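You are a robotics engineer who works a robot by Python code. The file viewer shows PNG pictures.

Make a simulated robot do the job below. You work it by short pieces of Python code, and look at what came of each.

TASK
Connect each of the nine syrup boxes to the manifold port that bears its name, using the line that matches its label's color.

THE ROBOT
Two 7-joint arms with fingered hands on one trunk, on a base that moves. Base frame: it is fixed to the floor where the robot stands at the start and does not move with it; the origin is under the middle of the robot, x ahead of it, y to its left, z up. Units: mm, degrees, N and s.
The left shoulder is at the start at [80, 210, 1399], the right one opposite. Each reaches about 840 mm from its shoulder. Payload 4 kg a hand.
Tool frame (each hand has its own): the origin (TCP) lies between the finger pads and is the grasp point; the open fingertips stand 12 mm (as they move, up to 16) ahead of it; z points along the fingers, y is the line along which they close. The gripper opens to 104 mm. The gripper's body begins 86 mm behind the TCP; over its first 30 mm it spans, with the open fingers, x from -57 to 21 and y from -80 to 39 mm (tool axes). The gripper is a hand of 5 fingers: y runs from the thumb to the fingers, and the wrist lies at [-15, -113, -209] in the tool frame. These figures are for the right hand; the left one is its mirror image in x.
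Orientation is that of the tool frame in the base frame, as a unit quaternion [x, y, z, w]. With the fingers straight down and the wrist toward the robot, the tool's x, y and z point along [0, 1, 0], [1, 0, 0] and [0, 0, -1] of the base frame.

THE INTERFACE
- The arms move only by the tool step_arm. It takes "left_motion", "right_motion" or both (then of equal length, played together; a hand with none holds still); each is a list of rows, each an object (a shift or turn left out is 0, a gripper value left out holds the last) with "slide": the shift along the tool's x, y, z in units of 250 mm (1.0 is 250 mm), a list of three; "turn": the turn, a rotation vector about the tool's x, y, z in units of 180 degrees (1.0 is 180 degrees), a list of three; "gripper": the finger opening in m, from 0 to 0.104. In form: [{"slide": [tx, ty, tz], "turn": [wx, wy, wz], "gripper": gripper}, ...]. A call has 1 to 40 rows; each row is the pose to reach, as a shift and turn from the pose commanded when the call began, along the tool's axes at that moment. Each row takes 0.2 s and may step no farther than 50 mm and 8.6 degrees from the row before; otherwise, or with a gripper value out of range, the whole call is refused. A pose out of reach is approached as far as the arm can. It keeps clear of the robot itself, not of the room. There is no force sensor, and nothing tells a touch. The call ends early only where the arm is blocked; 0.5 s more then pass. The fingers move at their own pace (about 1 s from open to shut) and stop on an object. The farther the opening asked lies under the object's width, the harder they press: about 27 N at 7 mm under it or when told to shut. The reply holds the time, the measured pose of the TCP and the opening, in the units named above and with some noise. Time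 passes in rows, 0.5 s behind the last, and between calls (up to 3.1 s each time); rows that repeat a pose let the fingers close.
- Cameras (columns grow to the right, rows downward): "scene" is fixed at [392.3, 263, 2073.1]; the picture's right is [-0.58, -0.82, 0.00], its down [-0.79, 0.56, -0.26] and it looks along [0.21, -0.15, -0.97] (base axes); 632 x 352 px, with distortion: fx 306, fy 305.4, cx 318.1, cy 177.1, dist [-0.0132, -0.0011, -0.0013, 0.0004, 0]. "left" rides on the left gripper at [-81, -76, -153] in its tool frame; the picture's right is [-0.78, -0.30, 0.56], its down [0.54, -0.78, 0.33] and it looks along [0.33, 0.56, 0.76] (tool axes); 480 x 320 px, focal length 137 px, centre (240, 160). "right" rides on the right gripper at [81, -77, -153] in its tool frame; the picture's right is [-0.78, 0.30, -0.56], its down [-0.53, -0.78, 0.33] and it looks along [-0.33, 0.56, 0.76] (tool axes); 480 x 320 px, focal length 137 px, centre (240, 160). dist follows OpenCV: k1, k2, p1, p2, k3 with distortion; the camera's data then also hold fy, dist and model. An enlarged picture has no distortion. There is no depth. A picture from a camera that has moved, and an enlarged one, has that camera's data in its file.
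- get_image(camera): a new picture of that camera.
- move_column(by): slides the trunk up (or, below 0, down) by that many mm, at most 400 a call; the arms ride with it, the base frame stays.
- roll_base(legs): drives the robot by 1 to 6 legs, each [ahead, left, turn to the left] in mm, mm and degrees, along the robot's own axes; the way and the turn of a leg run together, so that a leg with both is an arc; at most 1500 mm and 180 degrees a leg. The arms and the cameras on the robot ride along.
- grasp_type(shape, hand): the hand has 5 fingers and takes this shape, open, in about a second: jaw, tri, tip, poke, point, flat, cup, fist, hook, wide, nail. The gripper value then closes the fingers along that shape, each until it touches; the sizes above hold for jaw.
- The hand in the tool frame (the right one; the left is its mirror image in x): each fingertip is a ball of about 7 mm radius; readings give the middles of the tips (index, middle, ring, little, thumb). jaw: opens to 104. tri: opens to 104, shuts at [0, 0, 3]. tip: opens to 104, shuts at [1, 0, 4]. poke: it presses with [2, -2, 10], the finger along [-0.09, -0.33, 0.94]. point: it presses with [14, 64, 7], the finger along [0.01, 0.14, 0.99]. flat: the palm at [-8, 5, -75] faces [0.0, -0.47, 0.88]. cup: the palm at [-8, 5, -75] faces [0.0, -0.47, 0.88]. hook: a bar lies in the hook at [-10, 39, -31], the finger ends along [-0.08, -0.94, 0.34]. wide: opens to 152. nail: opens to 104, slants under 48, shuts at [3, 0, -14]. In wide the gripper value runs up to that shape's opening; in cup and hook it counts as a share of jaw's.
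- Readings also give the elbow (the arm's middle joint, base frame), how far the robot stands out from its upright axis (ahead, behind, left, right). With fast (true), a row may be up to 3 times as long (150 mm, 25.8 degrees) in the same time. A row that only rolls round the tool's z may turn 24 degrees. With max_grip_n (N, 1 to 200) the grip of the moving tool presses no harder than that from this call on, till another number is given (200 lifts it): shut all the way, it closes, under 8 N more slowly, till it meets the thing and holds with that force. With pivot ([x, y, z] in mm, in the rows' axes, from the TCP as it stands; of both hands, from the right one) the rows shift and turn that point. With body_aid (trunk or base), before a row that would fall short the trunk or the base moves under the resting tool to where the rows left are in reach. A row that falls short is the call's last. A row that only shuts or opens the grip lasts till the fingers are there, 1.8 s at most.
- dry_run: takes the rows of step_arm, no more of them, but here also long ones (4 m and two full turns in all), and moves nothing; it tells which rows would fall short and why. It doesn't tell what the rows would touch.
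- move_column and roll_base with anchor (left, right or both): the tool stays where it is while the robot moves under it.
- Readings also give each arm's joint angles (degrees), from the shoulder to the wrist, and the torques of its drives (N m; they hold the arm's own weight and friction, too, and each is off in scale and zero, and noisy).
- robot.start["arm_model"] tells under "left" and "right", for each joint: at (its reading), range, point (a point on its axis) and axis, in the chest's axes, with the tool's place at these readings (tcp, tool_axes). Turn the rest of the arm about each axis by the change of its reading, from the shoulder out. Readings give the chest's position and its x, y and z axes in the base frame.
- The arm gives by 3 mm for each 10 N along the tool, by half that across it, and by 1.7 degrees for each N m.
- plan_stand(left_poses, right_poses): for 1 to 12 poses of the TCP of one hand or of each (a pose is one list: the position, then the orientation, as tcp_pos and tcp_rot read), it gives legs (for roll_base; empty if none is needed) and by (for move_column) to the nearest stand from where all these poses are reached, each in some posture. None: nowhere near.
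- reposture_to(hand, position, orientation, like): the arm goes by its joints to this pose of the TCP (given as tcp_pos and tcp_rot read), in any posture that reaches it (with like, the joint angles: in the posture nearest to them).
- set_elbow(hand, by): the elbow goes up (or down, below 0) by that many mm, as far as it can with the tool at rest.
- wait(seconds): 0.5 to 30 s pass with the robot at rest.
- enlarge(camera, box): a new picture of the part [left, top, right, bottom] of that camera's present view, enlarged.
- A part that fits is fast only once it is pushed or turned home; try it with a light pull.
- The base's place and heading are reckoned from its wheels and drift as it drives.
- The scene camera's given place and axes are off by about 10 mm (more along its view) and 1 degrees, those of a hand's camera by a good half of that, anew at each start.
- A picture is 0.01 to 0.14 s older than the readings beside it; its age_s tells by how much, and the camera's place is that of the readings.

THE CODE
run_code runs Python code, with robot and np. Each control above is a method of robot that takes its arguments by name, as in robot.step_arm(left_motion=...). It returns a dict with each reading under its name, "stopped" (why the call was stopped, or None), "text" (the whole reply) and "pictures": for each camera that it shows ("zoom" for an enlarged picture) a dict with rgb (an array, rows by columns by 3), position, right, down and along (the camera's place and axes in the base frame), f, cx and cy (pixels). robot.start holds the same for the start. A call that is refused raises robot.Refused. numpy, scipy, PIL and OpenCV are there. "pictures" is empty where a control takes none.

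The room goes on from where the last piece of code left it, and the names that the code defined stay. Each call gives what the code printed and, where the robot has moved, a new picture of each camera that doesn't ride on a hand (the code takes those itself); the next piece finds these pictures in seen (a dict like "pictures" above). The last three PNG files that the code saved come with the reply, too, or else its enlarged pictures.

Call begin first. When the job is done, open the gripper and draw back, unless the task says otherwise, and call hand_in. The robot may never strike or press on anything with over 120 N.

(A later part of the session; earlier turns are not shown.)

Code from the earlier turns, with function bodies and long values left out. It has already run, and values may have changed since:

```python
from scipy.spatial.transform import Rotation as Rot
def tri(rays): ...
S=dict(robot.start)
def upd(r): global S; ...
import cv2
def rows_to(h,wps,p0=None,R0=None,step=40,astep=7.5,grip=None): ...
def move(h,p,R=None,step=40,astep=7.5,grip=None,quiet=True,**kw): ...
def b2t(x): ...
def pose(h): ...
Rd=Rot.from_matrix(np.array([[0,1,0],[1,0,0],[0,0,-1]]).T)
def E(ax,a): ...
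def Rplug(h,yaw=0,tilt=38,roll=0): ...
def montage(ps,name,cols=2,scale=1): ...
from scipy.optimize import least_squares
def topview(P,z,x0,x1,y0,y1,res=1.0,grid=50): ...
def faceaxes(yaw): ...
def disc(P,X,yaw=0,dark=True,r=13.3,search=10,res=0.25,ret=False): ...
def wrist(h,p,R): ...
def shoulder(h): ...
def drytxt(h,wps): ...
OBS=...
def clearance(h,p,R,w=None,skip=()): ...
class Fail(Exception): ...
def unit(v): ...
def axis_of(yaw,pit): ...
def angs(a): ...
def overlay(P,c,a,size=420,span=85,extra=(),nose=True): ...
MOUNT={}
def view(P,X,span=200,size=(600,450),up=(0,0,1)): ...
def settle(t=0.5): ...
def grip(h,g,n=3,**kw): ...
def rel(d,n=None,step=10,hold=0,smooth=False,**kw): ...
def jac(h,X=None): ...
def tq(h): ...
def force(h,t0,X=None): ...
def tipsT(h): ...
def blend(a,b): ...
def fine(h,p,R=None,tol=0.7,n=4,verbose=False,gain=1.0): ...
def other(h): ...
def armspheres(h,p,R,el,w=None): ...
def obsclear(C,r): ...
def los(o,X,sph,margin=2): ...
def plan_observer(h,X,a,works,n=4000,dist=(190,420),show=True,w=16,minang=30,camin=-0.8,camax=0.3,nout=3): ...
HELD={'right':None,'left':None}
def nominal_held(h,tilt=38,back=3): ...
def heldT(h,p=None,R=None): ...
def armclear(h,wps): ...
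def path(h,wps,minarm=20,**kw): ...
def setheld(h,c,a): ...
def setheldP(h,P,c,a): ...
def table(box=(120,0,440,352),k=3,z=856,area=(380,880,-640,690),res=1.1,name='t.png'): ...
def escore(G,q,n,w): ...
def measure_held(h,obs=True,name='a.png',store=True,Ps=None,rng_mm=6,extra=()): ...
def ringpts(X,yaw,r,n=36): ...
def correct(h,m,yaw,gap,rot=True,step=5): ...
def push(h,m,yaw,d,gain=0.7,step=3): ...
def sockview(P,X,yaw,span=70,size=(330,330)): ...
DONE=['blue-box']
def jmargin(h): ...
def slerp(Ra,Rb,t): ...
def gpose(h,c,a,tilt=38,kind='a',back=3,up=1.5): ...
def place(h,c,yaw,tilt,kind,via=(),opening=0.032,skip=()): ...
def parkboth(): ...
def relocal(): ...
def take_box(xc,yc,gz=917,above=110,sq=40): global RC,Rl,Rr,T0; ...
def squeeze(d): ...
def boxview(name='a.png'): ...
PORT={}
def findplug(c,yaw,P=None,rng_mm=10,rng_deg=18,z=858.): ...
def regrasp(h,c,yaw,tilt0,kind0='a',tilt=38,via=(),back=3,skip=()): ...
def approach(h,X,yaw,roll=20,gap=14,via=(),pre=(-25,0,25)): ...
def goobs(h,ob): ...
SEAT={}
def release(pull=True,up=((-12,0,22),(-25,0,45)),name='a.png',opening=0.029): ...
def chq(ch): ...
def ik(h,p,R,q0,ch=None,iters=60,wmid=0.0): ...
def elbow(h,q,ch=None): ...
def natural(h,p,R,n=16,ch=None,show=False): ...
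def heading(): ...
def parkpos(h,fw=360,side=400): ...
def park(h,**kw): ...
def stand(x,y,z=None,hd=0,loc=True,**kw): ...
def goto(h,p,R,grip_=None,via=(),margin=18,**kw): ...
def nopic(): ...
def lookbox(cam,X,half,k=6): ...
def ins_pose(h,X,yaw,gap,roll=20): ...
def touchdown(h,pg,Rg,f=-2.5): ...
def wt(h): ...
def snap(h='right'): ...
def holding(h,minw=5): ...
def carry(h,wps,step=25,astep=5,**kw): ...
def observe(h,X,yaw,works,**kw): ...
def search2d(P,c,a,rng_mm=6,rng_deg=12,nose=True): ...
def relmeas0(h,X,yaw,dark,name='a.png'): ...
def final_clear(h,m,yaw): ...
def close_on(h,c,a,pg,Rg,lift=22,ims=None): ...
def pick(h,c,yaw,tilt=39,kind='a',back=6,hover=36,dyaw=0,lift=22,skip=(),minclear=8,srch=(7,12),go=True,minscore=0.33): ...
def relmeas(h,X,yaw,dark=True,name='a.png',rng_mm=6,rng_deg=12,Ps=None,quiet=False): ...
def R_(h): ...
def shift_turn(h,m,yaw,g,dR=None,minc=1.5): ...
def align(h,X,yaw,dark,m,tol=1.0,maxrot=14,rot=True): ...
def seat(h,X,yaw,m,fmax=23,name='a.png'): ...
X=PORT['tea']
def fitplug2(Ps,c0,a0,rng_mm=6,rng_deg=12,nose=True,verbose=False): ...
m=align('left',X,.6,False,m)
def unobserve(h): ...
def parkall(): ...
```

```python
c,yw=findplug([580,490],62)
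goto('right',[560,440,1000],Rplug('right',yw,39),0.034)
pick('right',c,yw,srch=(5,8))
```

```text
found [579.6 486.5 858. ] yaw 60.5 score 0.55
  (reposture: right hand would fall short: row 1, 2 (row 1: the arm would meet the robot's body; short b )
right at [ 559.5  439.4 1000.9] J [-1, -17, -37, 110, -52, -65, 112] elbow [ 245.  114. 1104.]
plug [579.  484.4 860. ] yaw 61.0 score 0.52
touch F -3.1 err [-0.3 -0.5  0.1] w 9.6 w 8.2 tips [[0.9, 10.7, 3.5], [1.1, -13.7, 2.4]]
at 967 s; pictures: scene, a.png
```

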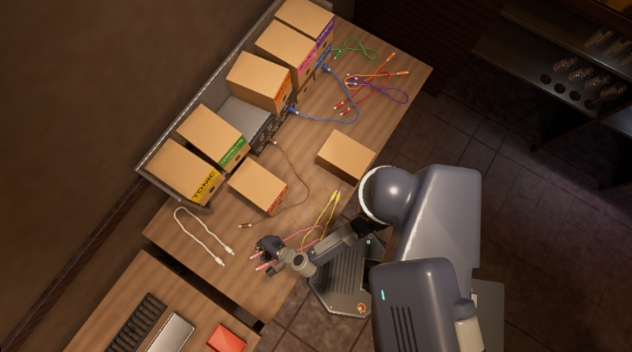

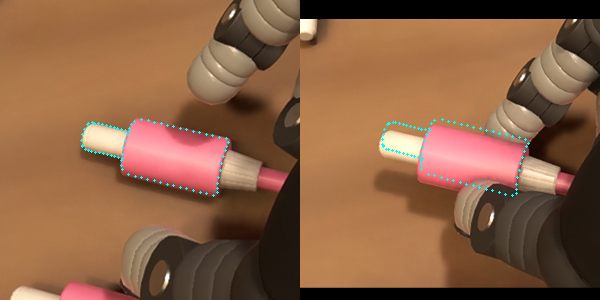

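```python
def repinch(h,f=-5,lift=22):
    rel({h:[0,0,-lift+4]},step=6,hold=1);t0=tq(h)
    for i in range(7):
        rel({h:[0,0,-1.3]},hold=1);F=force(h,t0)
        if F[2]<-1.5: break
    grip(h,0.024,4)
    for i in range(5):
        F=force(h,t0)
        if F[2]<f: break
        rel({h:[0,0,-1.3]},hold=1)
    print('F',F,wt(h),tipsT(h)[[0,4],2])
    grip(h,0.0,4,max_grip_n=12);print(wt(h));grip(h,0.0,4,max_grip_n=200);print(wt(h))
    rel({h:[0,0,lift+2]},step=6,hold=1);print(wt(h))
    c1,a1=heldT(h);A=lookbox(h,c1+a1*8,40);montage([overlay(A,c1,a1,size=300)],'a.png',1)
repinch('right')
```

```text
F [ 0.8  2.7 -6.1] w 22.6 tips [[1.1, 16.6, 3.3], [2.0, -17.2, 2.3]] [859.8 861. ]
w 17.3 tips [[1.2, 13.0, 3.0], [1.3, -12.5, 2.1]]
w 14.5 tips [[1.0, 12.3, 2.5], [1.3, -12.5, 2.1]]
w 15.9 tips [[1.4, 12.7, 3.1], [1.0, -12.5, 2.3]]
at 977 s; pictures: scene, a.png
```

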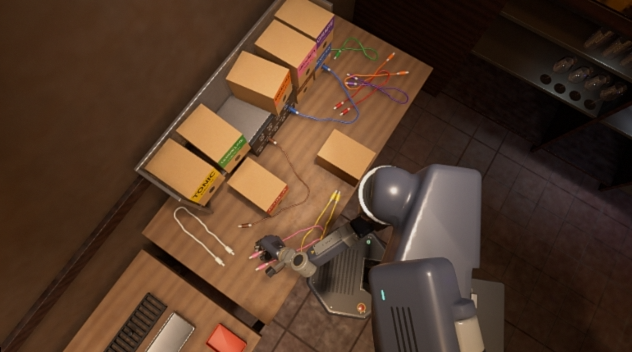

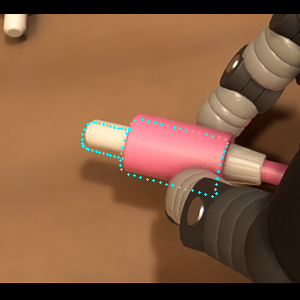

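```python
touchdown.__defaults__=(-4.5,)
carry('right',[([650,520,925],Rplug('right',45,39,0)),([690,440,1035],Rplug('right',25,42,10))])
P1=lookbox('scene',[480,330,856],80,4)
carry('right',[([665,280,1040],Rplug('right',0,42,20)),([690,90,1025],Rplug('right',-15,42,20))])
X=PORT['cran']
w1,w2=approach('right',X,.6,roll=15);holding('right')
SC=table((160,100,371,276),3,area=(380,850,-50,650),res=0.9)
```

```text
carried, w [14.2, 14.2] J [-4, 17, -35, 93, -36, -96, 139]
carried, w [14.3, 14.3] J [25, -6, -3, 114, -31, -82, 126]
clear (np.float64(22.2), 'table', 10) (np.float64(12.9), 'ginger', 20)
right at [762.9  24.5 886.4] err [-1.7 -0.1 -0.4] ang 0.2 clear (np.float64(22.0), 'diet', 18) J [32, 3, 9, 80, -22, -46, 102] elbow [ 327.  174. 1086.]
at 988 s; pictures: scene, t.png
```

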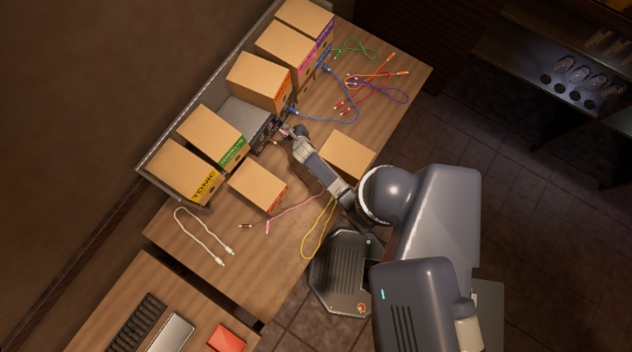

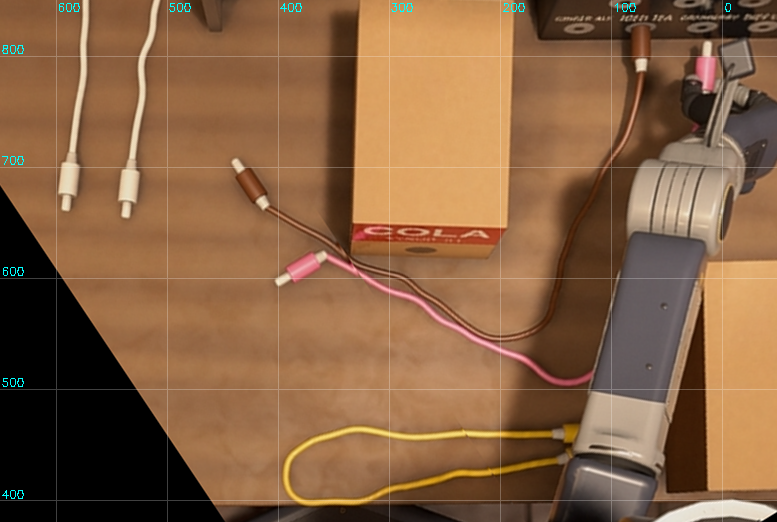

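```python
def observe(h,X,yaw,works,top=885,**kw):
    kw.setdefault('dist',(200,480));kw.setdefault('camin',-0.72)
    t_=OBS['table'];OBS['table']=(t_[0],[t_[1][0],t_[1][1],top])
    try:
        ob=plan_observer(h,np.array(X)-axis_of(yaw,0)*10,axis_of(yaw,0),works,nout=5,show=False,**kw)
        if not goobs(h,ob): raise Fail('no observer pose')
    finally: OBS['table']=t_
    print('observer camera',(pose(h)[0]+pose(h)[1].apply(MOUNT[h][0])).round())
goto('left',[560,520,1150],E('z',-10)*E('y',-30)*Rd)
observe('left',X,.6,[w1,w2])
m=relmeas0('right',X,.6,False)
```

```text
(reposture: left hand would fall short: row 1 (row 1: the arm would meet the robot's body; short by 24 )
left at [ 559.8  518.2 1150.9] J [9, 0, -29, 126, 16, -60, -15] elbow [ 129.  544. 1083.]
left at [ 757.1  301.2 1077.3] err [-0.1  0.8 -2.3] ang 0.2 clear (np.float64(30.8), 'lemon', 0) J [-20, 31, -43, 57, 16, 15, -21] elbow [ 294.  578. 1120.]
observer camera [ 570.  313. 1053.]
ok  gap 14.8 left -6.2 up 5.9 | yaw -6.8 pitch 10.1 | disc [0.76, 0.86] plug [0.51, 0.52] res 0.4 held [8.7 1.2 7.8] w 14.5
at 994 s; pictures: scene, a.png
```

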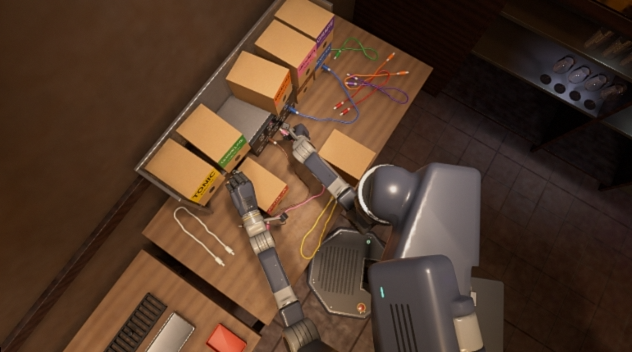

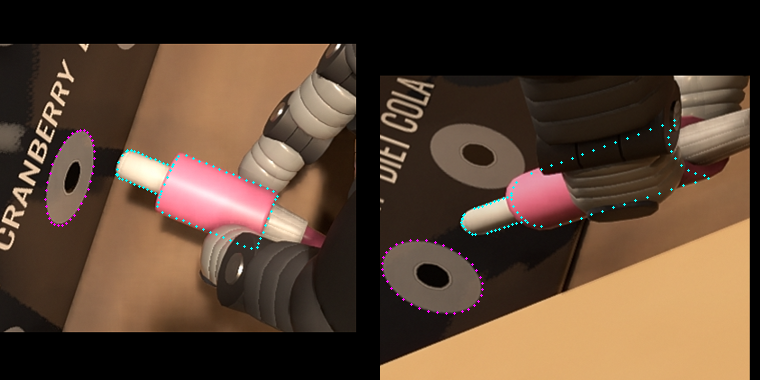

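```python
def align(h,X,yaw,dark,m,tol=1.0,maxrot=15,rot=True,minc=3):
    n,eu,ev=faceaxes(yaw);R0=R_(h);prev=None
    for it in range(7):
        if not m['ok']: raise Fail('bad measurement')
        holding(h)
        if np.linalg.norm(m['tip'])>35: raise Fail('far off')
        ang=np.hypot(m['dyaw'],m['pitch']);g=-m['tip']@m['a'];off=m['tip']+m['a']*g;lat=np.linalg.norm(off)
        if rot and ang>3.5 and it<2:
            done=False
            for fy,fp in((1,1),(1,.6),(1,.3),(1,0),(.5,0)):
                dR=Rot.from_rotvec(-eu*np.radians(m['pitch']*fp))*E('z',-m['dyaw']*fy)
                if np.degrees((dR*R_(h)*R0.inv()).magnitude())>maxrot: continue
                if np.degrees(dR.magnitude())<2: break
                if shift_turn(h,m,yaw,6.5,dR,minc) is None: done=True;break
            if done:
                m=relmeas(h,X,yaw,dark,name=None,rng_deg=15)
                if np.hypot(m['dyaw'],m['pitch'])>.6*ang: rot=False
                continue
            rot=False
        if g<4+ang*0.06 and lat<tol+0.08*it: return m
        if g>7.5 or lat>3.5:
            cl=shift_turn(h,m,yaw,3.5+ang*0.06,minc=0)
            if cl is not None: raise Fail('too tight %s'%(cl,))
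        else: rel({h:-off*0.75+m['a']*max(-2,g-2.5-ang*0.06)},step=3,hold=1)
        m=relmeas(h,X,yaw,dark,name=None,rng_mm=5,rng_deg=9)
    if not m['ok']: raise Fail('bad measurement')
    return m
# sign check of the pitch correction
n_,eu_,_=faceaxes(0);print(angs(Rot.from_rotvec(-eu_*np.radians(10)).apply(axis_of(0,10))))
m=align('right',X,.6,False,m)
montage([overlay(P,m['c'],m['a'],size=300,extra=[ringpts(X,.6,13.3)]) for P in m['Ps']],'a.png',2)
```

```text
[0. 0.]
ok  gap 7.1 left 1.3 up 0.7 | yaw 1.5 pitch 9.2 | disc [0.77, 0.75] plug [0.55, 0.43] res 0.2 held [ 7.6 -0.2  8.3] w 14.4
ok  gap 3.0 left -0.4 up 0.9 | yaw -0.7 pitch 9.3 | disc [0.63, 0.72] plug [0.52, 0.47] res 0.0 held [7.9 0.3 8.4] w 14.4
ok  gap 3.2 left -0.7 up -0.3 | yaw -0.7 pitch 9.6 | disc [0.56, 0.72] plug [0.52, 0.43] res 0.0 held [8.7 1.8 8. ] w 14.4
at 998 s; pictures: scene, a.png
```

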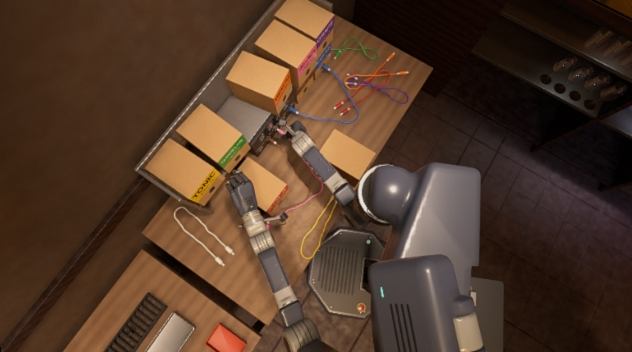

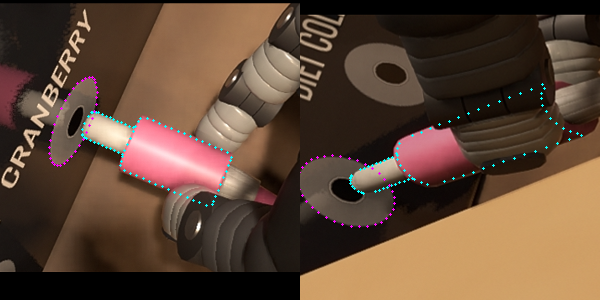

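```python
seat('right',X,.6,m)
```

```text
push (N, depth) [(1, 1.9), (3, 4.6), (6, 6.8), (4, 9.4), (10, 11.0), (14, 11.1), (18, 11.7), (20, 13.0), (24, 15.4)] F [24.3 -1.5 -5.3] w 14.1
at 1005 s; pictures: scene, a.png
```

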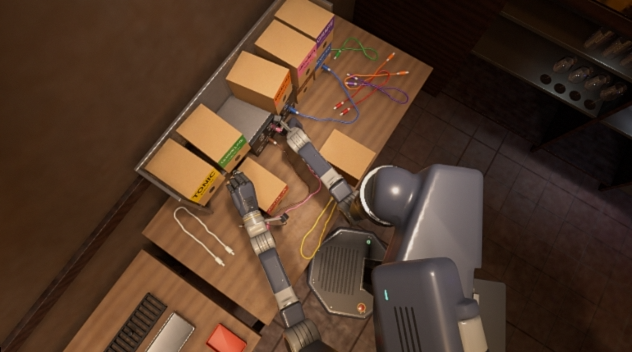

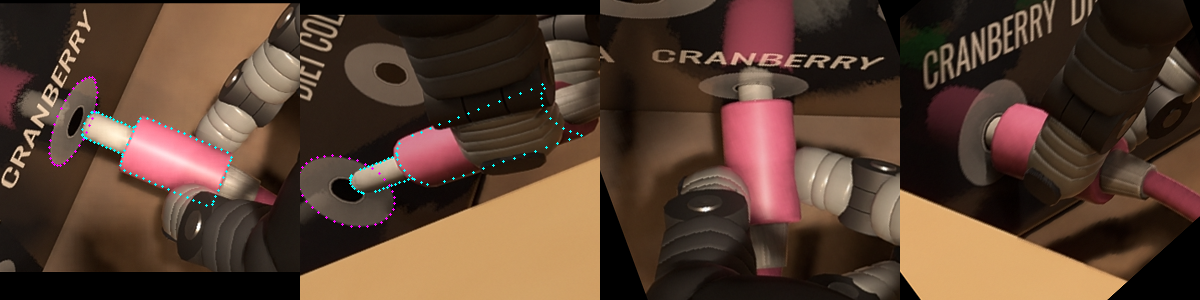

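```python
def wrench(h,t0,X):
    J=jac(h,X);return np.linalg.lstsq(J.T,tq(h)-t0,rcond=None)[0]
p,R=pose('right');print(clearance('right',p,R,14),'cam',p+R.apply(MOUNT['right'][0]),wt('right'))
print(np.round(wrench('right',SEAT['t0'],X-[35,0,0]),2).tolist())
c0=X-axis_of(.6,0)*18;Ps=[lookbox('right',c0,40),lookbox('left',c0,40)]
for P in Ps:
    Y,s=disc(P,X,.6,False,search=6);d=unit(X-P.pos);dv=X-Y;P.pos0=P.pos0+dv-d*(dv@d)
c,a,s,e=fitplug2(Ps,c0,axis_of(.6,0),4,9,nose=False);print(c-X,angs(a),s,e)
B=lookbox('left',[790,30,1070],60,4)
montage([overlay(P,c,a,size=330,nose=False) for P in Ps]+[view(B,[790,30,1070],160,(330,330))],'a.png',3)
```

```text
(np.float64(2.9), 'ginger', 20) cam [ 766.9   48.2 1074.3] w 14.1 tips [[1.3, 11.9, 3.7], [-4.3, -12.0, 1.9]]
[24.63, -2.5, -4.35, 0.27, 0.74, 0.41]
[-16.8  -1.8  -0.3] [6.2 6.8] [0.38, 0.31] [-0.1  0.  -0.1  0.2  0.   0.2]
at 1005 s; pictures: a.png
```

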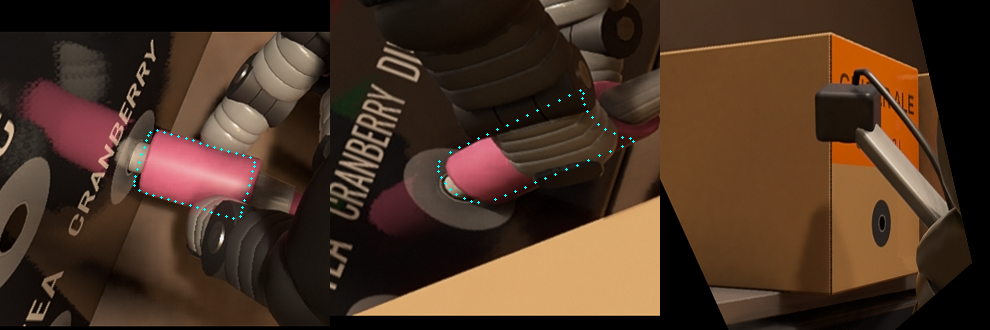

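```python
def seated_meas(h,X,yaw,dark,depth=14,name='a.png'):
    n=axis_of(yaw,0);c0=X-n*(28-depth);Ps=[lookbox(h,c0,40),lookbox(other(h),c0,40)]
    for P in Ps:
        Y,s=disc(P,X,yaw,dark,search=6);d=unit(X-P.pos);dv=X-Y;P.pos0=P.pos0+dv-d*(dv@d)
    c,a,s,e=fitplug2(Ps,c0,n,4,9,nose=False);print('body gap %.1f'%(-(c-X)@n-14),'c',c-X,'yaw,pitch',angs(a)-[yaw,0],s)
    montage([sockview(Ps[0],X,yaw,size=(300,300)),view(Ps[1],X-n*14,70,(300,300))],name,2);return c,a
n=axis_of(.6,0)
rel({'right':[-5,3.5,3.5]},step=3,hold=1);print(force('right',SEAT['t0']))
c,a=seated_meas('right',X,.6,False,11)
p0=pose('right')[0]
for i in range(4):
    rel({'right':n*2.5},hold=1);F=force('right',SEAT['t0']);print(F,pose('right')[0]-p0)
    if F[0]>22: break
c,a=seated_meas('right',X,.6,False,13,'b.png')
```

```text
[11.2  4.2  1.4]
body gap 3.1 c [-17.1  -1.7  -2.7] yaw,pitch [ 6.6 21.2] [0.43, 0.31]
[17.5  4.  -1.7] [ 0.3 -0.   0.1]
[17.9  4.5  0.5] [ 1.9 -0.9 -0.4]
[22.5  3.  -1.4] [ 3.6 -0.6 -0.5]
body gap 2.8 c [-16.8  -1.7  -3. ] yaw,pitch [ 7.4 21.8] [0.42, 0.34]
at 1008 s; pictures: scene, a.png, b.png
```

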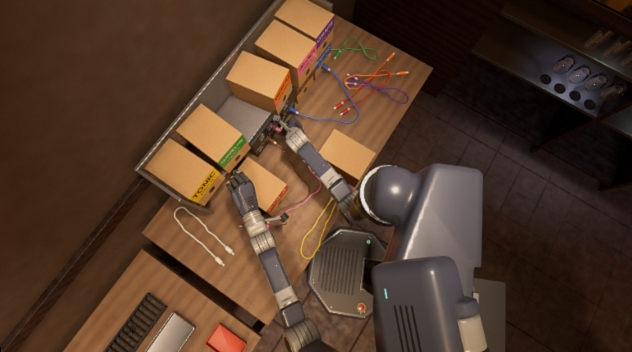

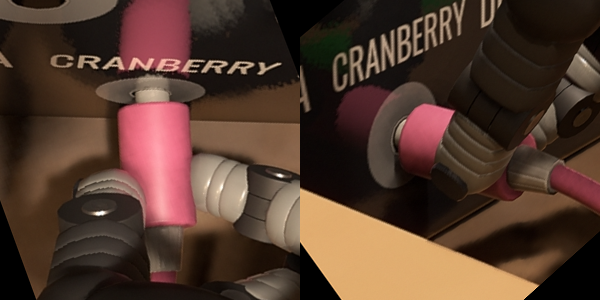

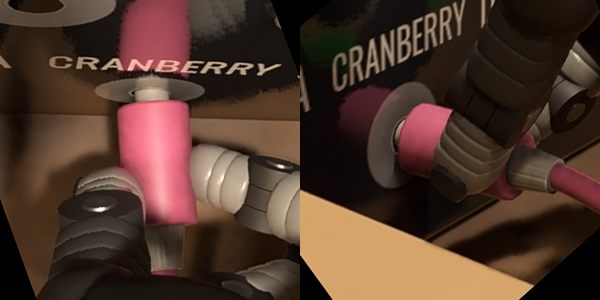

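```python
rel({'right':-n*11},step=3,hold=1);print(force('right',SEAT['t0']),wt('right'))
def idealview(h,X,yaw,dark,gap,name='a.png'):
    n=axis_of(yaw,0);c0=X-n*(14+gap);Ps=[lookbox(h,c0,40),lookbox(other(h),c0,40)];ims=[]
    for P in Ps:
        Y,s=disc(P,X,yaw,dark,search=6);d=unit(X-P.pos);dv=X-Y;P.pos0=P.pos0+dv-d*(dv@d)
        ims.append(overlay(P,c0-n*10,n,size=450,span=80,nose=False,extra=[X-n*np.arange(0,60,2.)[:,None],ringpts(X,yaw,13.3)]) if False else None)
        im=view(P,c0-n*8,80,(480,400)).copy();Xc=c0-n*8;z=unit(Xc-P.pos);xr=unit(np.cross(z,[0,0,1]));yd=np.cross(z,xr);D=np.linalg.norm(Xc-P.pos)
        pts=np.vstack([X-n*np.arange(0,60,2.)[:,None],ringpts(X,yaw,13.3),ringpts(X-n*gap,yaw,8,24),ringpts(X-n*(gap+28),yaw,8,24)]);v=pts-P.pos
        for q in np.c_[v@xr,v@yd]/(v@z)[:,None]*D*6+[240,200]: cv2.circle(im,(int(round(q[0])),int(round(q[1]))),1,(0,255,255),-1)
        ims[-1]=im
    montage(ims,name,2)
idealview('right',X,.6,False,4)
```

```text
[7.4 3.3 0.4] w 13.8 tips [[0.8, 13.0, 2.6], [-3.0, -12.1, 2.6]]
at 1009 s; pictures: scene, a.png
```

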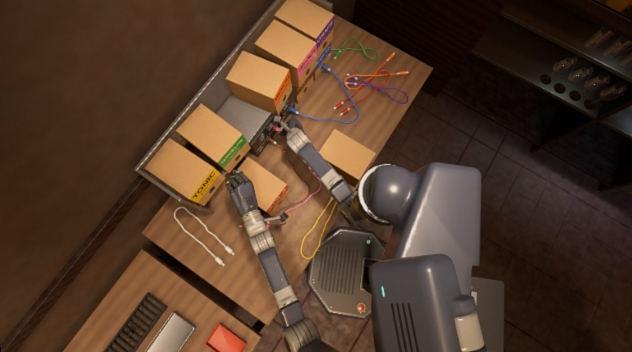

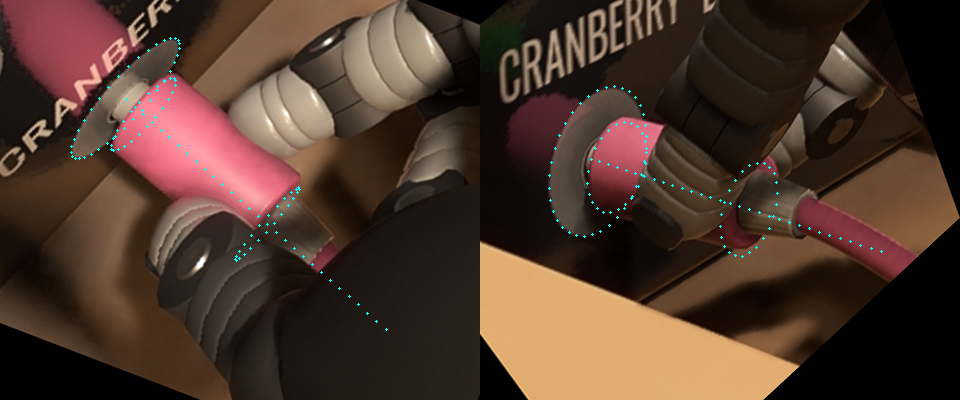

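```python
def pin(h): p,R=pose(h);return p+R.apply([0,0,3.3])
def shoulder_push(h,X,yaw,dark,gap=3.5,fmax=30):
    n=axis_of(yaw,0);t0=SEAT['t0']
    f=force(h,t0)@n;rel({h:-n*max(0,f)*.5},hold=1)
    lat0=(pin(h)-X)-n*((pin(h)-X)@n)
    grip(h,0.025,4)
    lat=(pin(h)-X)-n*((pin(h)-X)@n);print('lateral before/after opening',lat0,lat)
    tgt=X+lat0-n*(gap+28+8.5);move(h,pose(h)[0]+tgt-pin(h),step=6);fine(h,pose(h)[0]+tgt-pin(h),tol=1,n=2,gain=.7)
    t1=tq(h);grip(h,0.008,4);print('F after closing',force(h,t1),wt(h))
    ims=[sockview(lookbox(h,X-n*20,40),X-n*6,yaw,size=(300,300))];log=[]
    for i in range(9):
        rel({h:n*2.5},hold=1);F=force(h,t1);d=-(pin(h)-X)@n;log.append((round(F@n),round(d,1)))
        if F@n>fmax or (d<31 and F@n>14): break
    print('push (N, pinch distance)',[(int(a),float(b)) for a,b in log],F,wt(h))
    ims.append(sockview(lookbox(h,X-n*20,40),X-n*6,yaw,size=(300,300)));ims.append(view(lookbox(other(h),X-n*20,40),X-n*20,70,(300,300)))
    montage(ims,'a.png',3);SEAT['t0']=t1
print(pin('right')-X)
shoulder_push('right',X,.6,False)
```

```text
[-20.8  -0.5   4.1]
lateral before/after opening [-0.   0.8  4.4] [-0.   2.3  4.8]
F after closing [ 2.2  0.  -0.5] w 10.2 tips [[1.1, 7.9, 2.8], [-0.4, -9.4, 1.8]]
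push (N, pinch distance) [(6, 40.1), (7, 37.8), (11, 36.3), (13, 36.0), (16, 34.0), (15, 32.1), (7, 24.0), (6, 20.0), (9, 18.1)] [ 8.9  1.  -6.1] w 7.7 tips [[1.3, 9.2, 4.0], [-0.2, -11.3, 2.8]]
at 1022 s; pictures: scene, a.png
```

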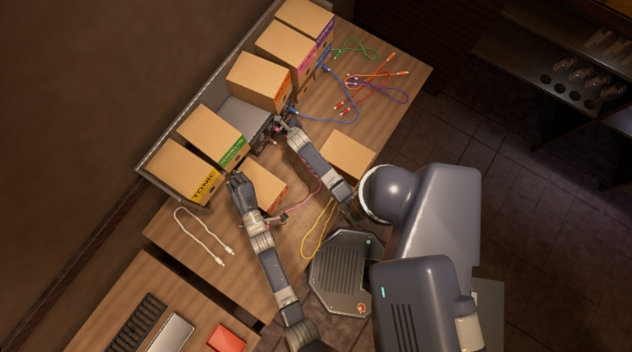

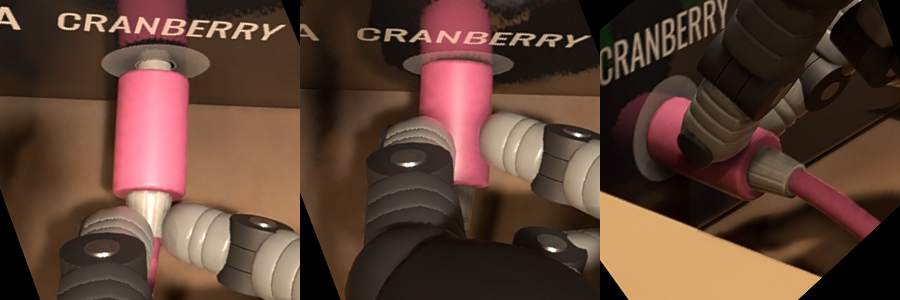

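```python
rel({'right':-n*3},hold=1);grip('right',0.025,4)
tgt=X-n*21+[0,0,1];fine('right',pose('right')[0]+tgt-pin('right'),tol=1,n=3,gain=.8)
SEAT['t0']=tq('right');grip('right',0.0,4);print(force('right',SEAT['t0']),wt('right'))
for i in range(3): rel({'right':n*2.7},hold=1);print(force('right',SEAT['t0']),pin('right')-X)
HELD['right']=nominal_held('right',39,6)
release()
```

```text
[0.6 0.5 0.3] w 9.0 tips [[1.2, 10.7, 3.5], [-0.4, -12.5, 2.4]]
[ 6.   0.3 -1.9] [-21.2  -0.9   0.9]
[10.1 -0.6 -2.4] [-20.1  -1.3   1.3]
[13.8 -0.7 -2.7] [-19.8  -0.7   0.9]
pull [13.9, -0.9, -3.7, -6.9] moved -1.9
at 1037 s; pictures: scene, a.png
```

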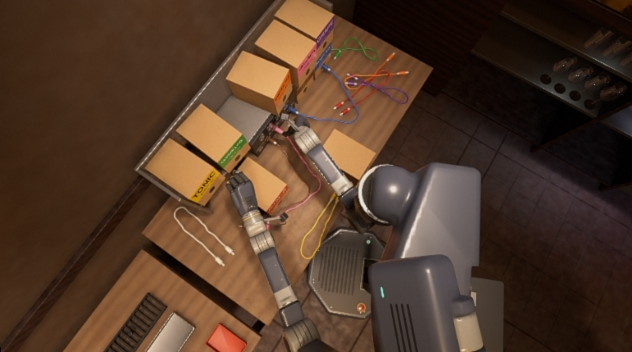

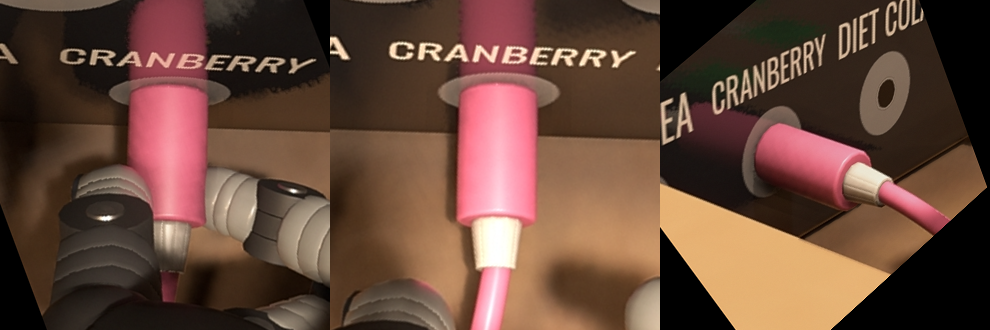

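```python
DONE.append('pink-port')
parkall()
stand(185,300,1385,0)
c,yw=findplug([675,535],177)
goto('left',[660,540,1000],Rplug('left',yw,0),0.034)
pick('left',c,yw,tilt=0,back=6,srch=(5,8))
```

```text
(reposture: left hand would fall short: row 2 (row 2: the arm would meet the robot's body; short by 19 )
left at [ 333.2  777.2 1273.4] J [88, 28, -19, 136, 78, -101, -16] elbow [  97.  661. 1109.]
right at [ 624.2  165.1 1274. ] J [92, 29, -24, 135, 78, -98, -16] elbow [ 376.   44. 1112.]
drift [0.66, 0.75, 0.16] n 211 med 0.21
chest [ 185.7  298.9 1383.4] heading -0.3
found [682.  533.9 858. ] yaw 173.5 score 0.60
left at [659.8 540.6 999.6] J [56, 67, -95, 68, 108, -75, -91] elbow [ 409.  747. 1269.]
plug [681.4 534.7 860. ] yaw 172.6 score 0.52
touch F -4.7 err [ 0.3  2.3 -1.5] w 19.4 w 15.9 tips [[-1.5, 12.8, 1.7], [-3.1, -11.7, 2.3]]
at 1070 s; pictures: scene, a.png
```

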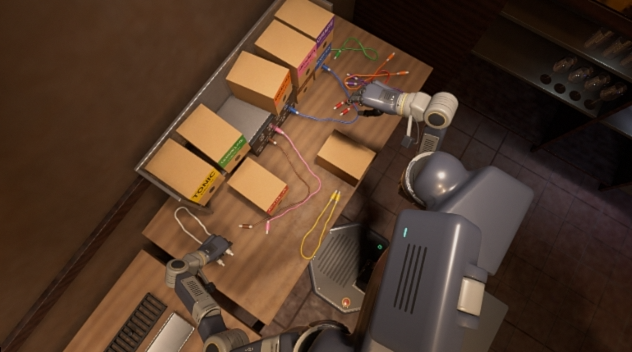

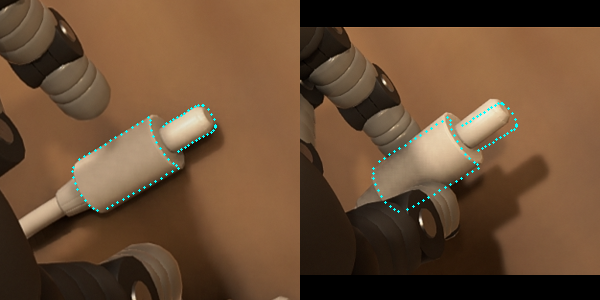

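```python
def G(h,x,y,z,yaw,tilt,back=6): return gpose(h,[x,y,z],axis_of(yaw,0),tilt,'a',back)
def pivot_on_table(h,c,yaw,t0,t1=39):
    p0,R0=G(h,c[0],c[1],858,yaw,t0);p1,R1=G(h,c[0],c[1],858,yaw,t1)
    cl=clearance(h,p1,R1,20,('table',))
    if cl[0]<8: raise Fail('clearance %s'%(cl,))
    t=drytxt(h,[(p0,R0),(p1-[0,0,6],R1)])
    if 'every row' not in t: raise Fail(t)
    print('down',touchdown(h,p0,R0,-2))
    grip(h,0.0,2,max_grip_n=5)
    rows=rows_to(h,[(p1,R1)],p0=p0,R0=R0,astep=4);upd(robot.step_arm(**{h+'_motion':rows+rows[-1:]}));print('tilted',pose(h)[0]-p1,wt(h))
    HELD[h]=nominal_held(h,t1,6)
    c1,a1=heldT(h);A=lookbox(h,c1+a1*8,40);montage([overlay(A,c1,a1,size=300)],'a.png',1)
carry('left',[G('left',580,545,880,180,0),G('left',510,510,880,225,0),G('left',490,450,875,268,0)])
pivot_on_table('left',[490,440],270,0)
```

```text
Traceback (most recent call last):
  File "code114", line 14, in <module>
    carry('left',[G('left',580,545,880,180,0),G('left',510,510,880,225,0),G('left',490,450,875,268,0)])
    ~~~~~^^^^^^^^^^^^^^^^^^^^^^^^^^^^^^^^^^^^^^^^^^^^^^^^^^^^^^^^^^^^^^^^^^^^^^^^^^^^^^^^^^^^^^^^^^^^^^
  File "code89", line 9, in carry
    path(h,[wp],step=step,astep=astep,quiet=True,**kw);ws.append(holding(h))
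    ~~~~^^^^^^^^^^^^^^^^^^^^^^^^^^^^^^^^^^^^^^^^^^^^^^
  File "code44", line 13, in path
    return _path(h,wps,**kw)
  File "code20", line 35, in path
    if 'every row is in reach' not in t: raise Fail(t)
                                         ^^^^^^^^^^^^^
Fail: left hand would fall short: row 1 (row 1: joint 1, 3 at its end (1 is at the shoulder); short by 32.0 mm and 21.0 degrees; another posture of the arm reaches the last pose; with body_aid the robot looks for a place from which the rows are in reach)
at 1075 s; pictures: scene
```

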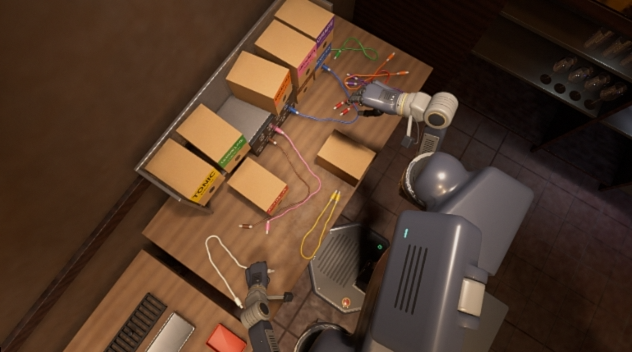

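```python
print(pose('left')[0],S['left_joint angles'],wt('left'),b2t(S['left_elbow']))
SC=table((140,176,351,352),3,area=(380,900,300,800),res=0.8)
for wp in(G('left',490,440,858,270,0),G('left',490,440,858,270,39),G('left',510,510,880,225,0)): natural('left',*wp,show=2)
```

```text
[512.3 514.8 886.8] [100.4, 53.0, -135.1, 100.8, 58.6, -29.1, -30.2] w 15.4 tips [[-1.4, 11.8, 1.7], [0.7, -12.1, 1.3]] [ 206.2  748.9 1215.4]
    35 35 [-24. -31.   1. 105. -21. -41.  35.] [ 107.  577. 1136.]
    35 35 [-19. -31.  -1. 105. -20. -41.  32.] [ 102.  566. 1136.]
    35 39 [ -4. -27.  19.  91.  70. -49. -39.] [ 108.  513. 1125.]
    33 40 [  4. -26.  16.  91.  67. -53. -40.] [ 114.  492. 1122.]
    35 44 [ -2. -16.  23. 100.  41. -71. -72.] [ 161.  505. 1100.]
    35 43 [-35. -23.  42. 100.  48. -62. -62.] [ 146.  573. 1114.]
at 1075 s; pictures: t.png
```

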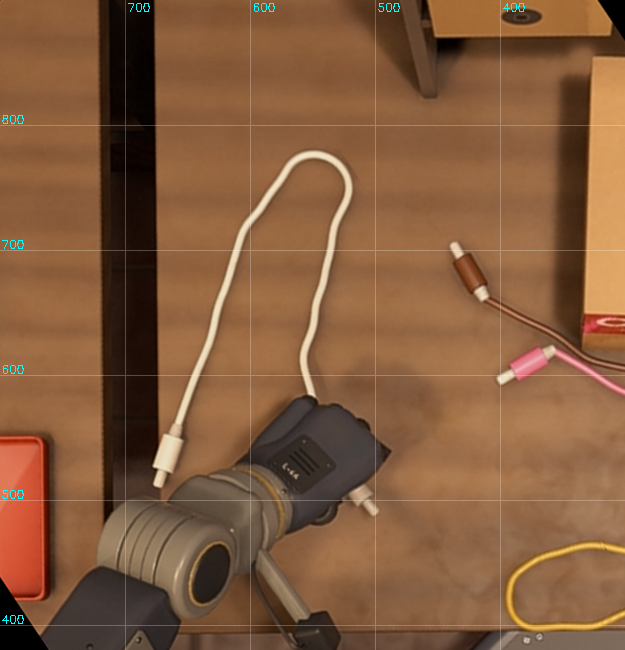

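```python
upd(robot.set_elbow(hand='left',by=-110));print(S['left_joint angles'],b2t(S['left_elbow']))
def H(h,x,y,z,yaw,tilt,roll=0): return np.array([x,y,z],float),Rplug(h,yaw,tilt,roll*(1 if h=='right' else -1))
wps=[H('left',570,510,1000,235,15),H('left',640,490,1150,270,40),H('left',700,480,1330,300,65),H('left',720,450,1480,310,80)]
for w in wps: print(round(np.linalg.norm(wrist('left',*w)-shoulder('left'))),end=' ')
print(drytxt('left',wps));nopic()
```

```text
[105.2, 48.9, -133.7, 100.3, 58.8, -33.5, -36.0] [ 188.6  731.5 1199.8]
339 306 257 265 every row is in reach
at 1076 s; pictures: scene, n.png
```

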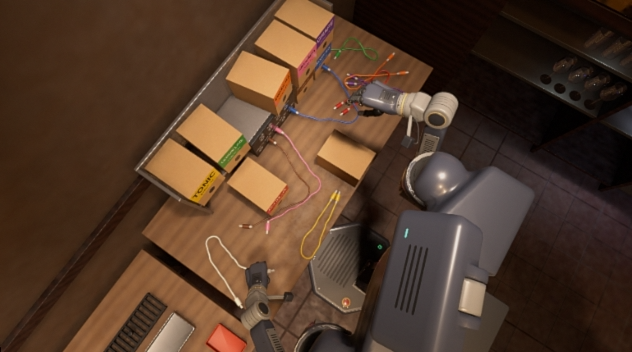

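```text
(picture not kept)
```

```python
carry('left',wps,step=22)
upd(robot.move_column(by=78))
carry('left',[H('left',715,400,1610,312,85)],step=20)
settle(1)
B=lookbox('right',[715,400,1250],240,1);P=lookbox('scene',[715,400,1100],105,3);montage([B,P],'a.png',2)
```

```text
carried, w [15.9, 14.8, 15.3, 15.2] J [57, 80, -51, 121, 44, -67, 126]
carried, w [15.2] J [44, 89, -48, 119, 37, -78, 139]
at 1096 s; pictures: scene, a.png
```

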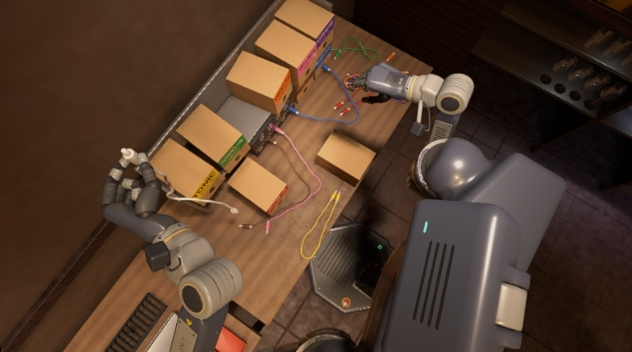

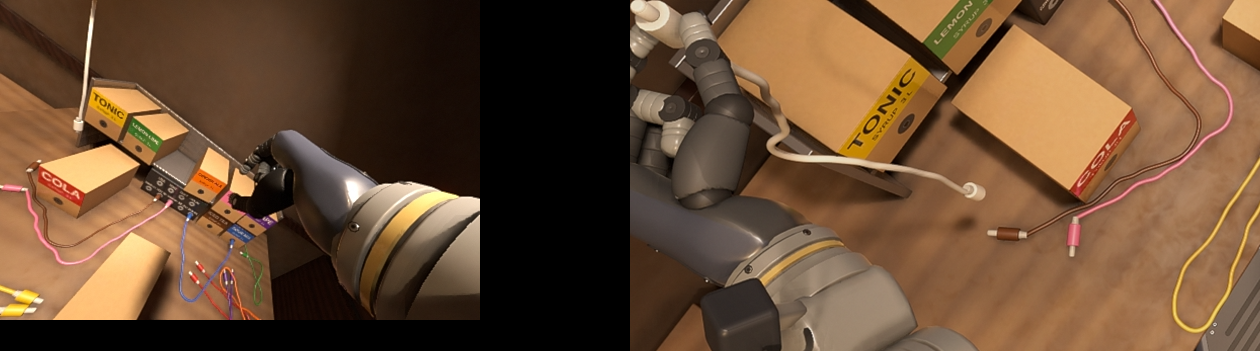

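```python
lp=tri([B.ray(79,125),P.ray(345,190)]);print(lp,pose('left')[0])
stand(60,-100,None,0,loc=False)
print(pose('left')[0],S['left_gripper_width'])
wps=[H('left',520,-200,1600,290,80),H('left',490,-290,1500,283,75)]
print(drytxt('left',wps),armclear('left',wps),pose('right')[0]);nopic()
```

```text
(array([ 713.1,  383.3, 1054. ]), array([22.3, 22.3])) [ 714.8  399.1 1609.6]
chest [  60.6 -104.3 1463.2] heading -0.2
[ 589.8   -4.5 1609.6] 15.2
every row is in reach (163, 424) [ 400.1 -446.5 1351.6]
at 1103 s; pictures: scene, n.png
```

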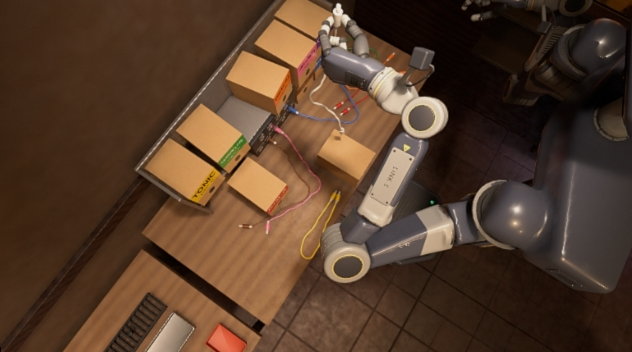

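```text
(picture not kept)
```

```python
carry('left',[H('left',520,-200,1600,290,80),H('left',485,-275,1470,283,75)],step=18)
settle(2)
carry('left',[H('left',485,-270,1425,283,72),H('left',490,-215,1340,285,62),H('left',520,-140,1230,290,48)],step=15)
SC=table((265,30,476,264),3,area=(380,880,-640,150),res=0.9)
```

```text
carried, w [14.3, 14.3] J [10, 86, -76, 117, 20, -72, 151]
carried, w [15.1, 15.1, 15.2] J [33, 71, -105, 119, 9, -67, 141]
at 1124 s; pictures: scene, t.png
```

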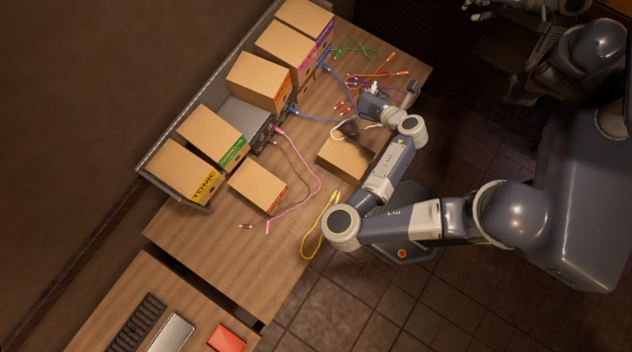

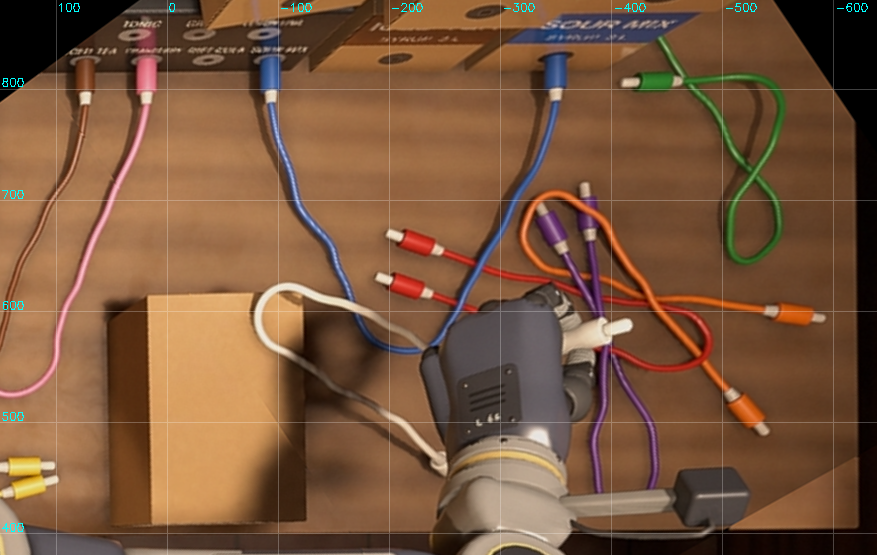

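```python
stand(200,-220,None,0,loc=False);print(pose('left')[0])
upd(robot.move_column(by=-120));print(pose('left')[0],pose('right')[0],wt('left'))
relocal()
carry('left',[H('left',680,-170,1030,320,20),H('left',700,-90,950,350,8)])
c1,a1=heldT('left');A=lookbox('left',c1,60,4)
SC=lookbox('scene',[620,-130,870],105,3)
montage([A,topview(SC,856,380,850,-420,100,1.3,100)],'a.png',2)
for wp in(G('left',735,-45,858,12,10),G('left',735,-45,858,12,39)): print(clearance('left',*wp,20,('table',)));natural('left',*wp,show=1)
```

```text
chest [ 202.1 -221.  1461.8] heading -0.6
[ 661.2 -259.9 1230.1]
[ 658.6 -260.  1110.8] [ 537.5 -563.  1231.4] w 15.2 tips [[-1.1, 10.7, 2.1], [-0.3, -12.8, 2.1]]
drift [3.28, 2.91, -0.37] n 368 med 0.32
carried, w [15.1, 15.1] J [17, 63, -97, 78, 37, -105, 147]
(np.float64(-17.5), 'ginger2', 20)
    17 17 [  9.  50. -77.  48.  23. -98. 149.] [ 495.   35. 1148.]
(np.float64(23.0), 'diet', 16)
    -14 10 [  6.  26. -55.  60. -28. -91. 162.] [ 391.   12. 1070.]
at 1132 s; pictures: scene, a.png
```

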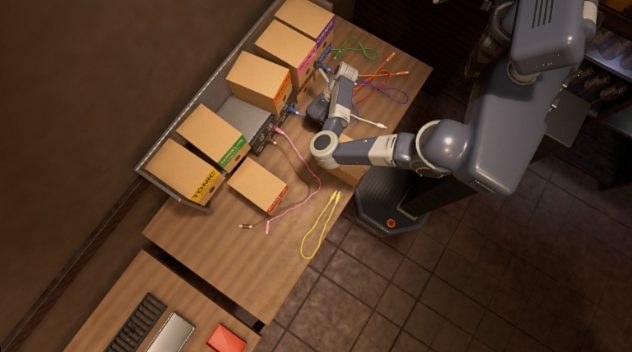

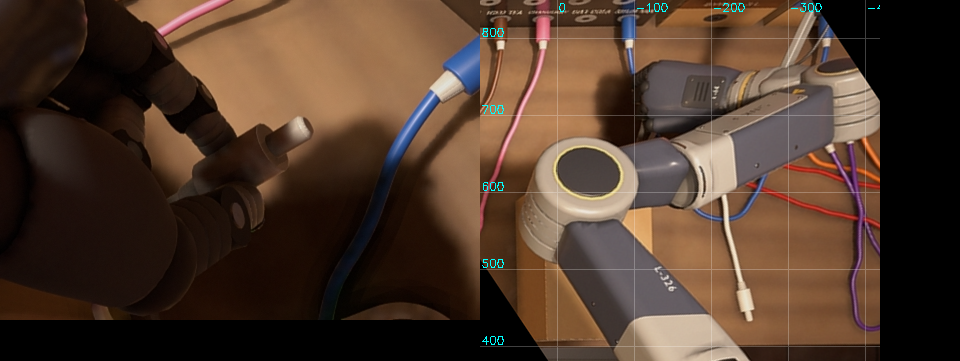

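```python
for x_,y_,hd in((728,-52,2),(735,-50,0),(740,-48,-3)):
    wp=G('left',x_,y_,858,hd,39);print(clearance('left',*wp,20,('table',)),end='');natural('left',*wp,show=1)
wp=G('left',738,-50,858,0,39)
print(armclear('left',[(wp[0]+[-10,-10,70],wp[1]),wp]),drytxt('left',[(wp[0]+[-10,-10,70],wp[1]),(wp[0]-[0,0,6],wp[1])]));nopic()
```

```text
(np.float64(6.7), 'diet', 17)    4 11 [   9.   64. -131.   68.   36.  -84. -161.] [ 544.   42. 1225.]
(np.float64(7.7), 'diet', 17)    -8 31 [-34.  12.  11.  68. -55. -71. 141.] [ 309.  -45. 1048.]
(np.float64(1.4), 'diet', 18)    -8 29 [  1.  12. -32.  69. -46. -73. 143.] [ 323.   -6. 1049.]
(329, 18) every row is in reach
at 1132 s; pictures: scene, n.png
```

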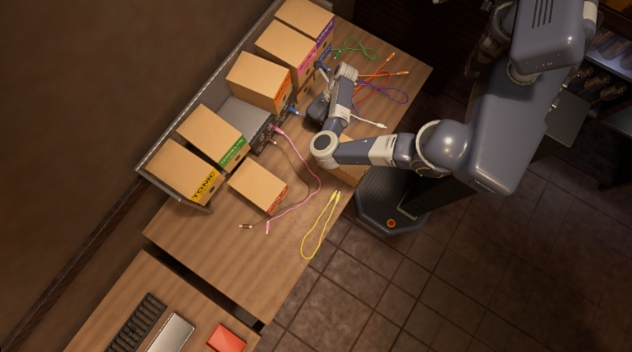

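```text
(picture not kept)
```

```python
def forearm_clear(h,p=None,R=None):
    if p is None: p,R=pose(h);el=b2t(S[h+'_elbow'])
    else: el=elbow(h,ik(h,p,R,S[h+'_joint angles'])[0])
    sp=armspheres(h,p,R,el);return round(obsclear(sp[0][-7:],sp[1][-7:]))
wp=G('left',746,-48,858,3,39);print(clearance('left',*wp,20,('table',)))
carry('left',[(wp[0]+[-10,-10,70],wp[1])],minarm=12)
print(b2t(S['left_elbow']),forearm_clear('left'),forearm_clear('left',*wp))
if forearm_clear('left',*wp)<25:
    upd(robot.set_elbow(hand='left',by=35));print(S['left_joint angles'],b2t(S['left_elbow']),forearm_clear('left',*wp),drytxt('left',[(wp[0]-[0,0,6],wp[1])]))
nopic()
```

```text
(np.float64(19.2), 'diet', 18)
carried, w [15.1] J [23, 49, -99, 79, 5, -102, 172]
[ 476.1   92.1 1148.9] 81 21
[23.4, 48.9, -99.5, 79.3, 5.3, -101.9, 172.1] [ 478.2   92.6 1145.3] 21 every row is in reach
at 1135 s; pictures: scene, n.png
```

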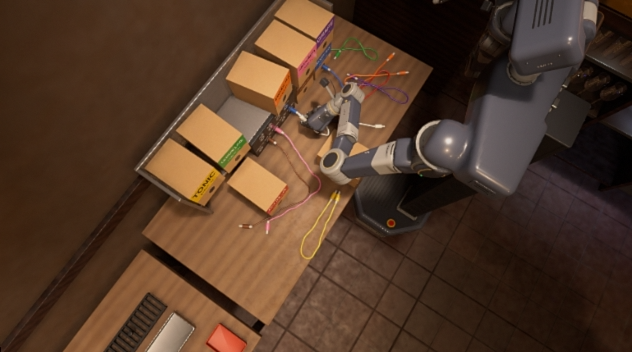

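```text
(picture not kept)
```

```python
for dz in(40,20):
    move('left',wp[0]+[0,0,dz],wp[1],step=8);print(forearm_clear('left'),wt('left'))
assert forearm_clear('left')>22
print(touchdown('left',*wp,-4.5),forearm_clear('left'),wt('left'))
HELD['left']=nominal_held('left',39,6);c1,a1=heldT('left');A=lookbox('left',c1+a1*8,40);ims=[overlay(A,c1,a1,size=330,span=100)]
montage(ims,'a.png',1)
```

```text
50 w 15.1 tips [[-1.1, 10.7, 2.1], [-0.4, -12.9, 2.3]]
33 w 15.1 tips [[-1.1, 10.7, 2.1], [-0.4, -12.9, 2.3]]
(np.float64(-5.04574842256609), array([-1.5, -0.4,  2.8])) 14 w 15.2 tips [[-1.1, 10.7, 2.1], [-1.1, -12.9, 2.2]]
at 1141 s; pictures: scene, a.png
```

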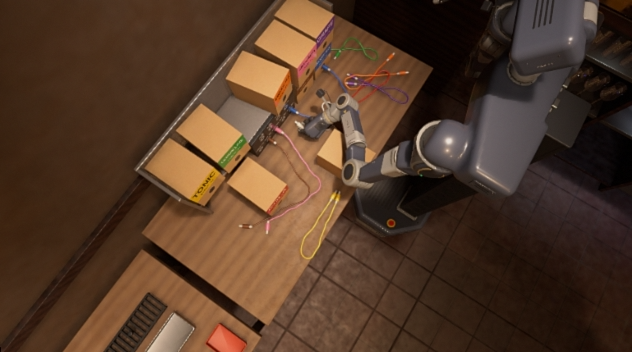

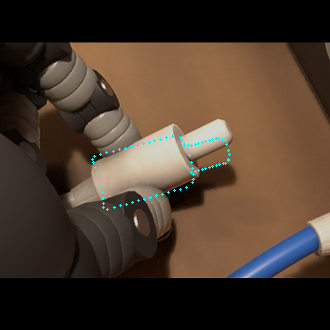

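```python
def reseat(h,wp,lift=22):
    grip(h,0.023,4);t0=tq(h);c1,a1=heldT(h);A=lookbox(h,c1+a1*8,40)
    c,yw=findplug(c1,angs(a1)[0],A,12,21,z=860);a=axis_of(yw,0);ims=[overlay(A,c,a,size=300)];montage(ims,'a.png',1)
    hy=angs(pose(h)[1].apply([0,0,1])*[1,1,0]/np.linalg.norm(pose(h)[1].apply([0,0,1])[:2]))[0]
    if abs(yw-hy)>22 or np.linalg.norm((c-c1)[:2])>16: raise Fail('the plug has jumped')
    ag=axis_of(hy,0);cg=c-a*6+ag*6;cg[2]=858;pg,Rg=gpose(h,cg,ag,39,'a',6)
    rel({h:[0,0,6]},hold=1);grip(h,0.028,1)
    f,e=touchdown(h,pg,Rg)
    grip(h,0.022,1);grip(h,0.0,4,max_grip_n=12);w1=S[h+'_gripper_width'];grip(h,0.0,4,max_grip_n=200)
    HELD[h]=nominal_held(h,39,6);rel({h:[0,0,lift]},step=6,hold=1)
    c1,a1=heldT(h);A=lookbox(h,c1+a1*8,40);montage(ims+[overlay(A,c1,a1,size=300)],'a.png',2)
    print('touch F %.1f'%f,'err',e,'w',w1,wt(h))
reseat('left',wp);print(forearm_clear('left'))
```

```text
found [747.1 -46.5 860. ] yaw 14.6 score 0.52
touch F -6.4 err [-0.4  0.7 -2.3] w 19.5 w 16.8 tips [[-0.3, 13.9, 3.2], [0.6, -11.6, 2.2]]
23
at 1156 s; pictures: scene, a.png
```

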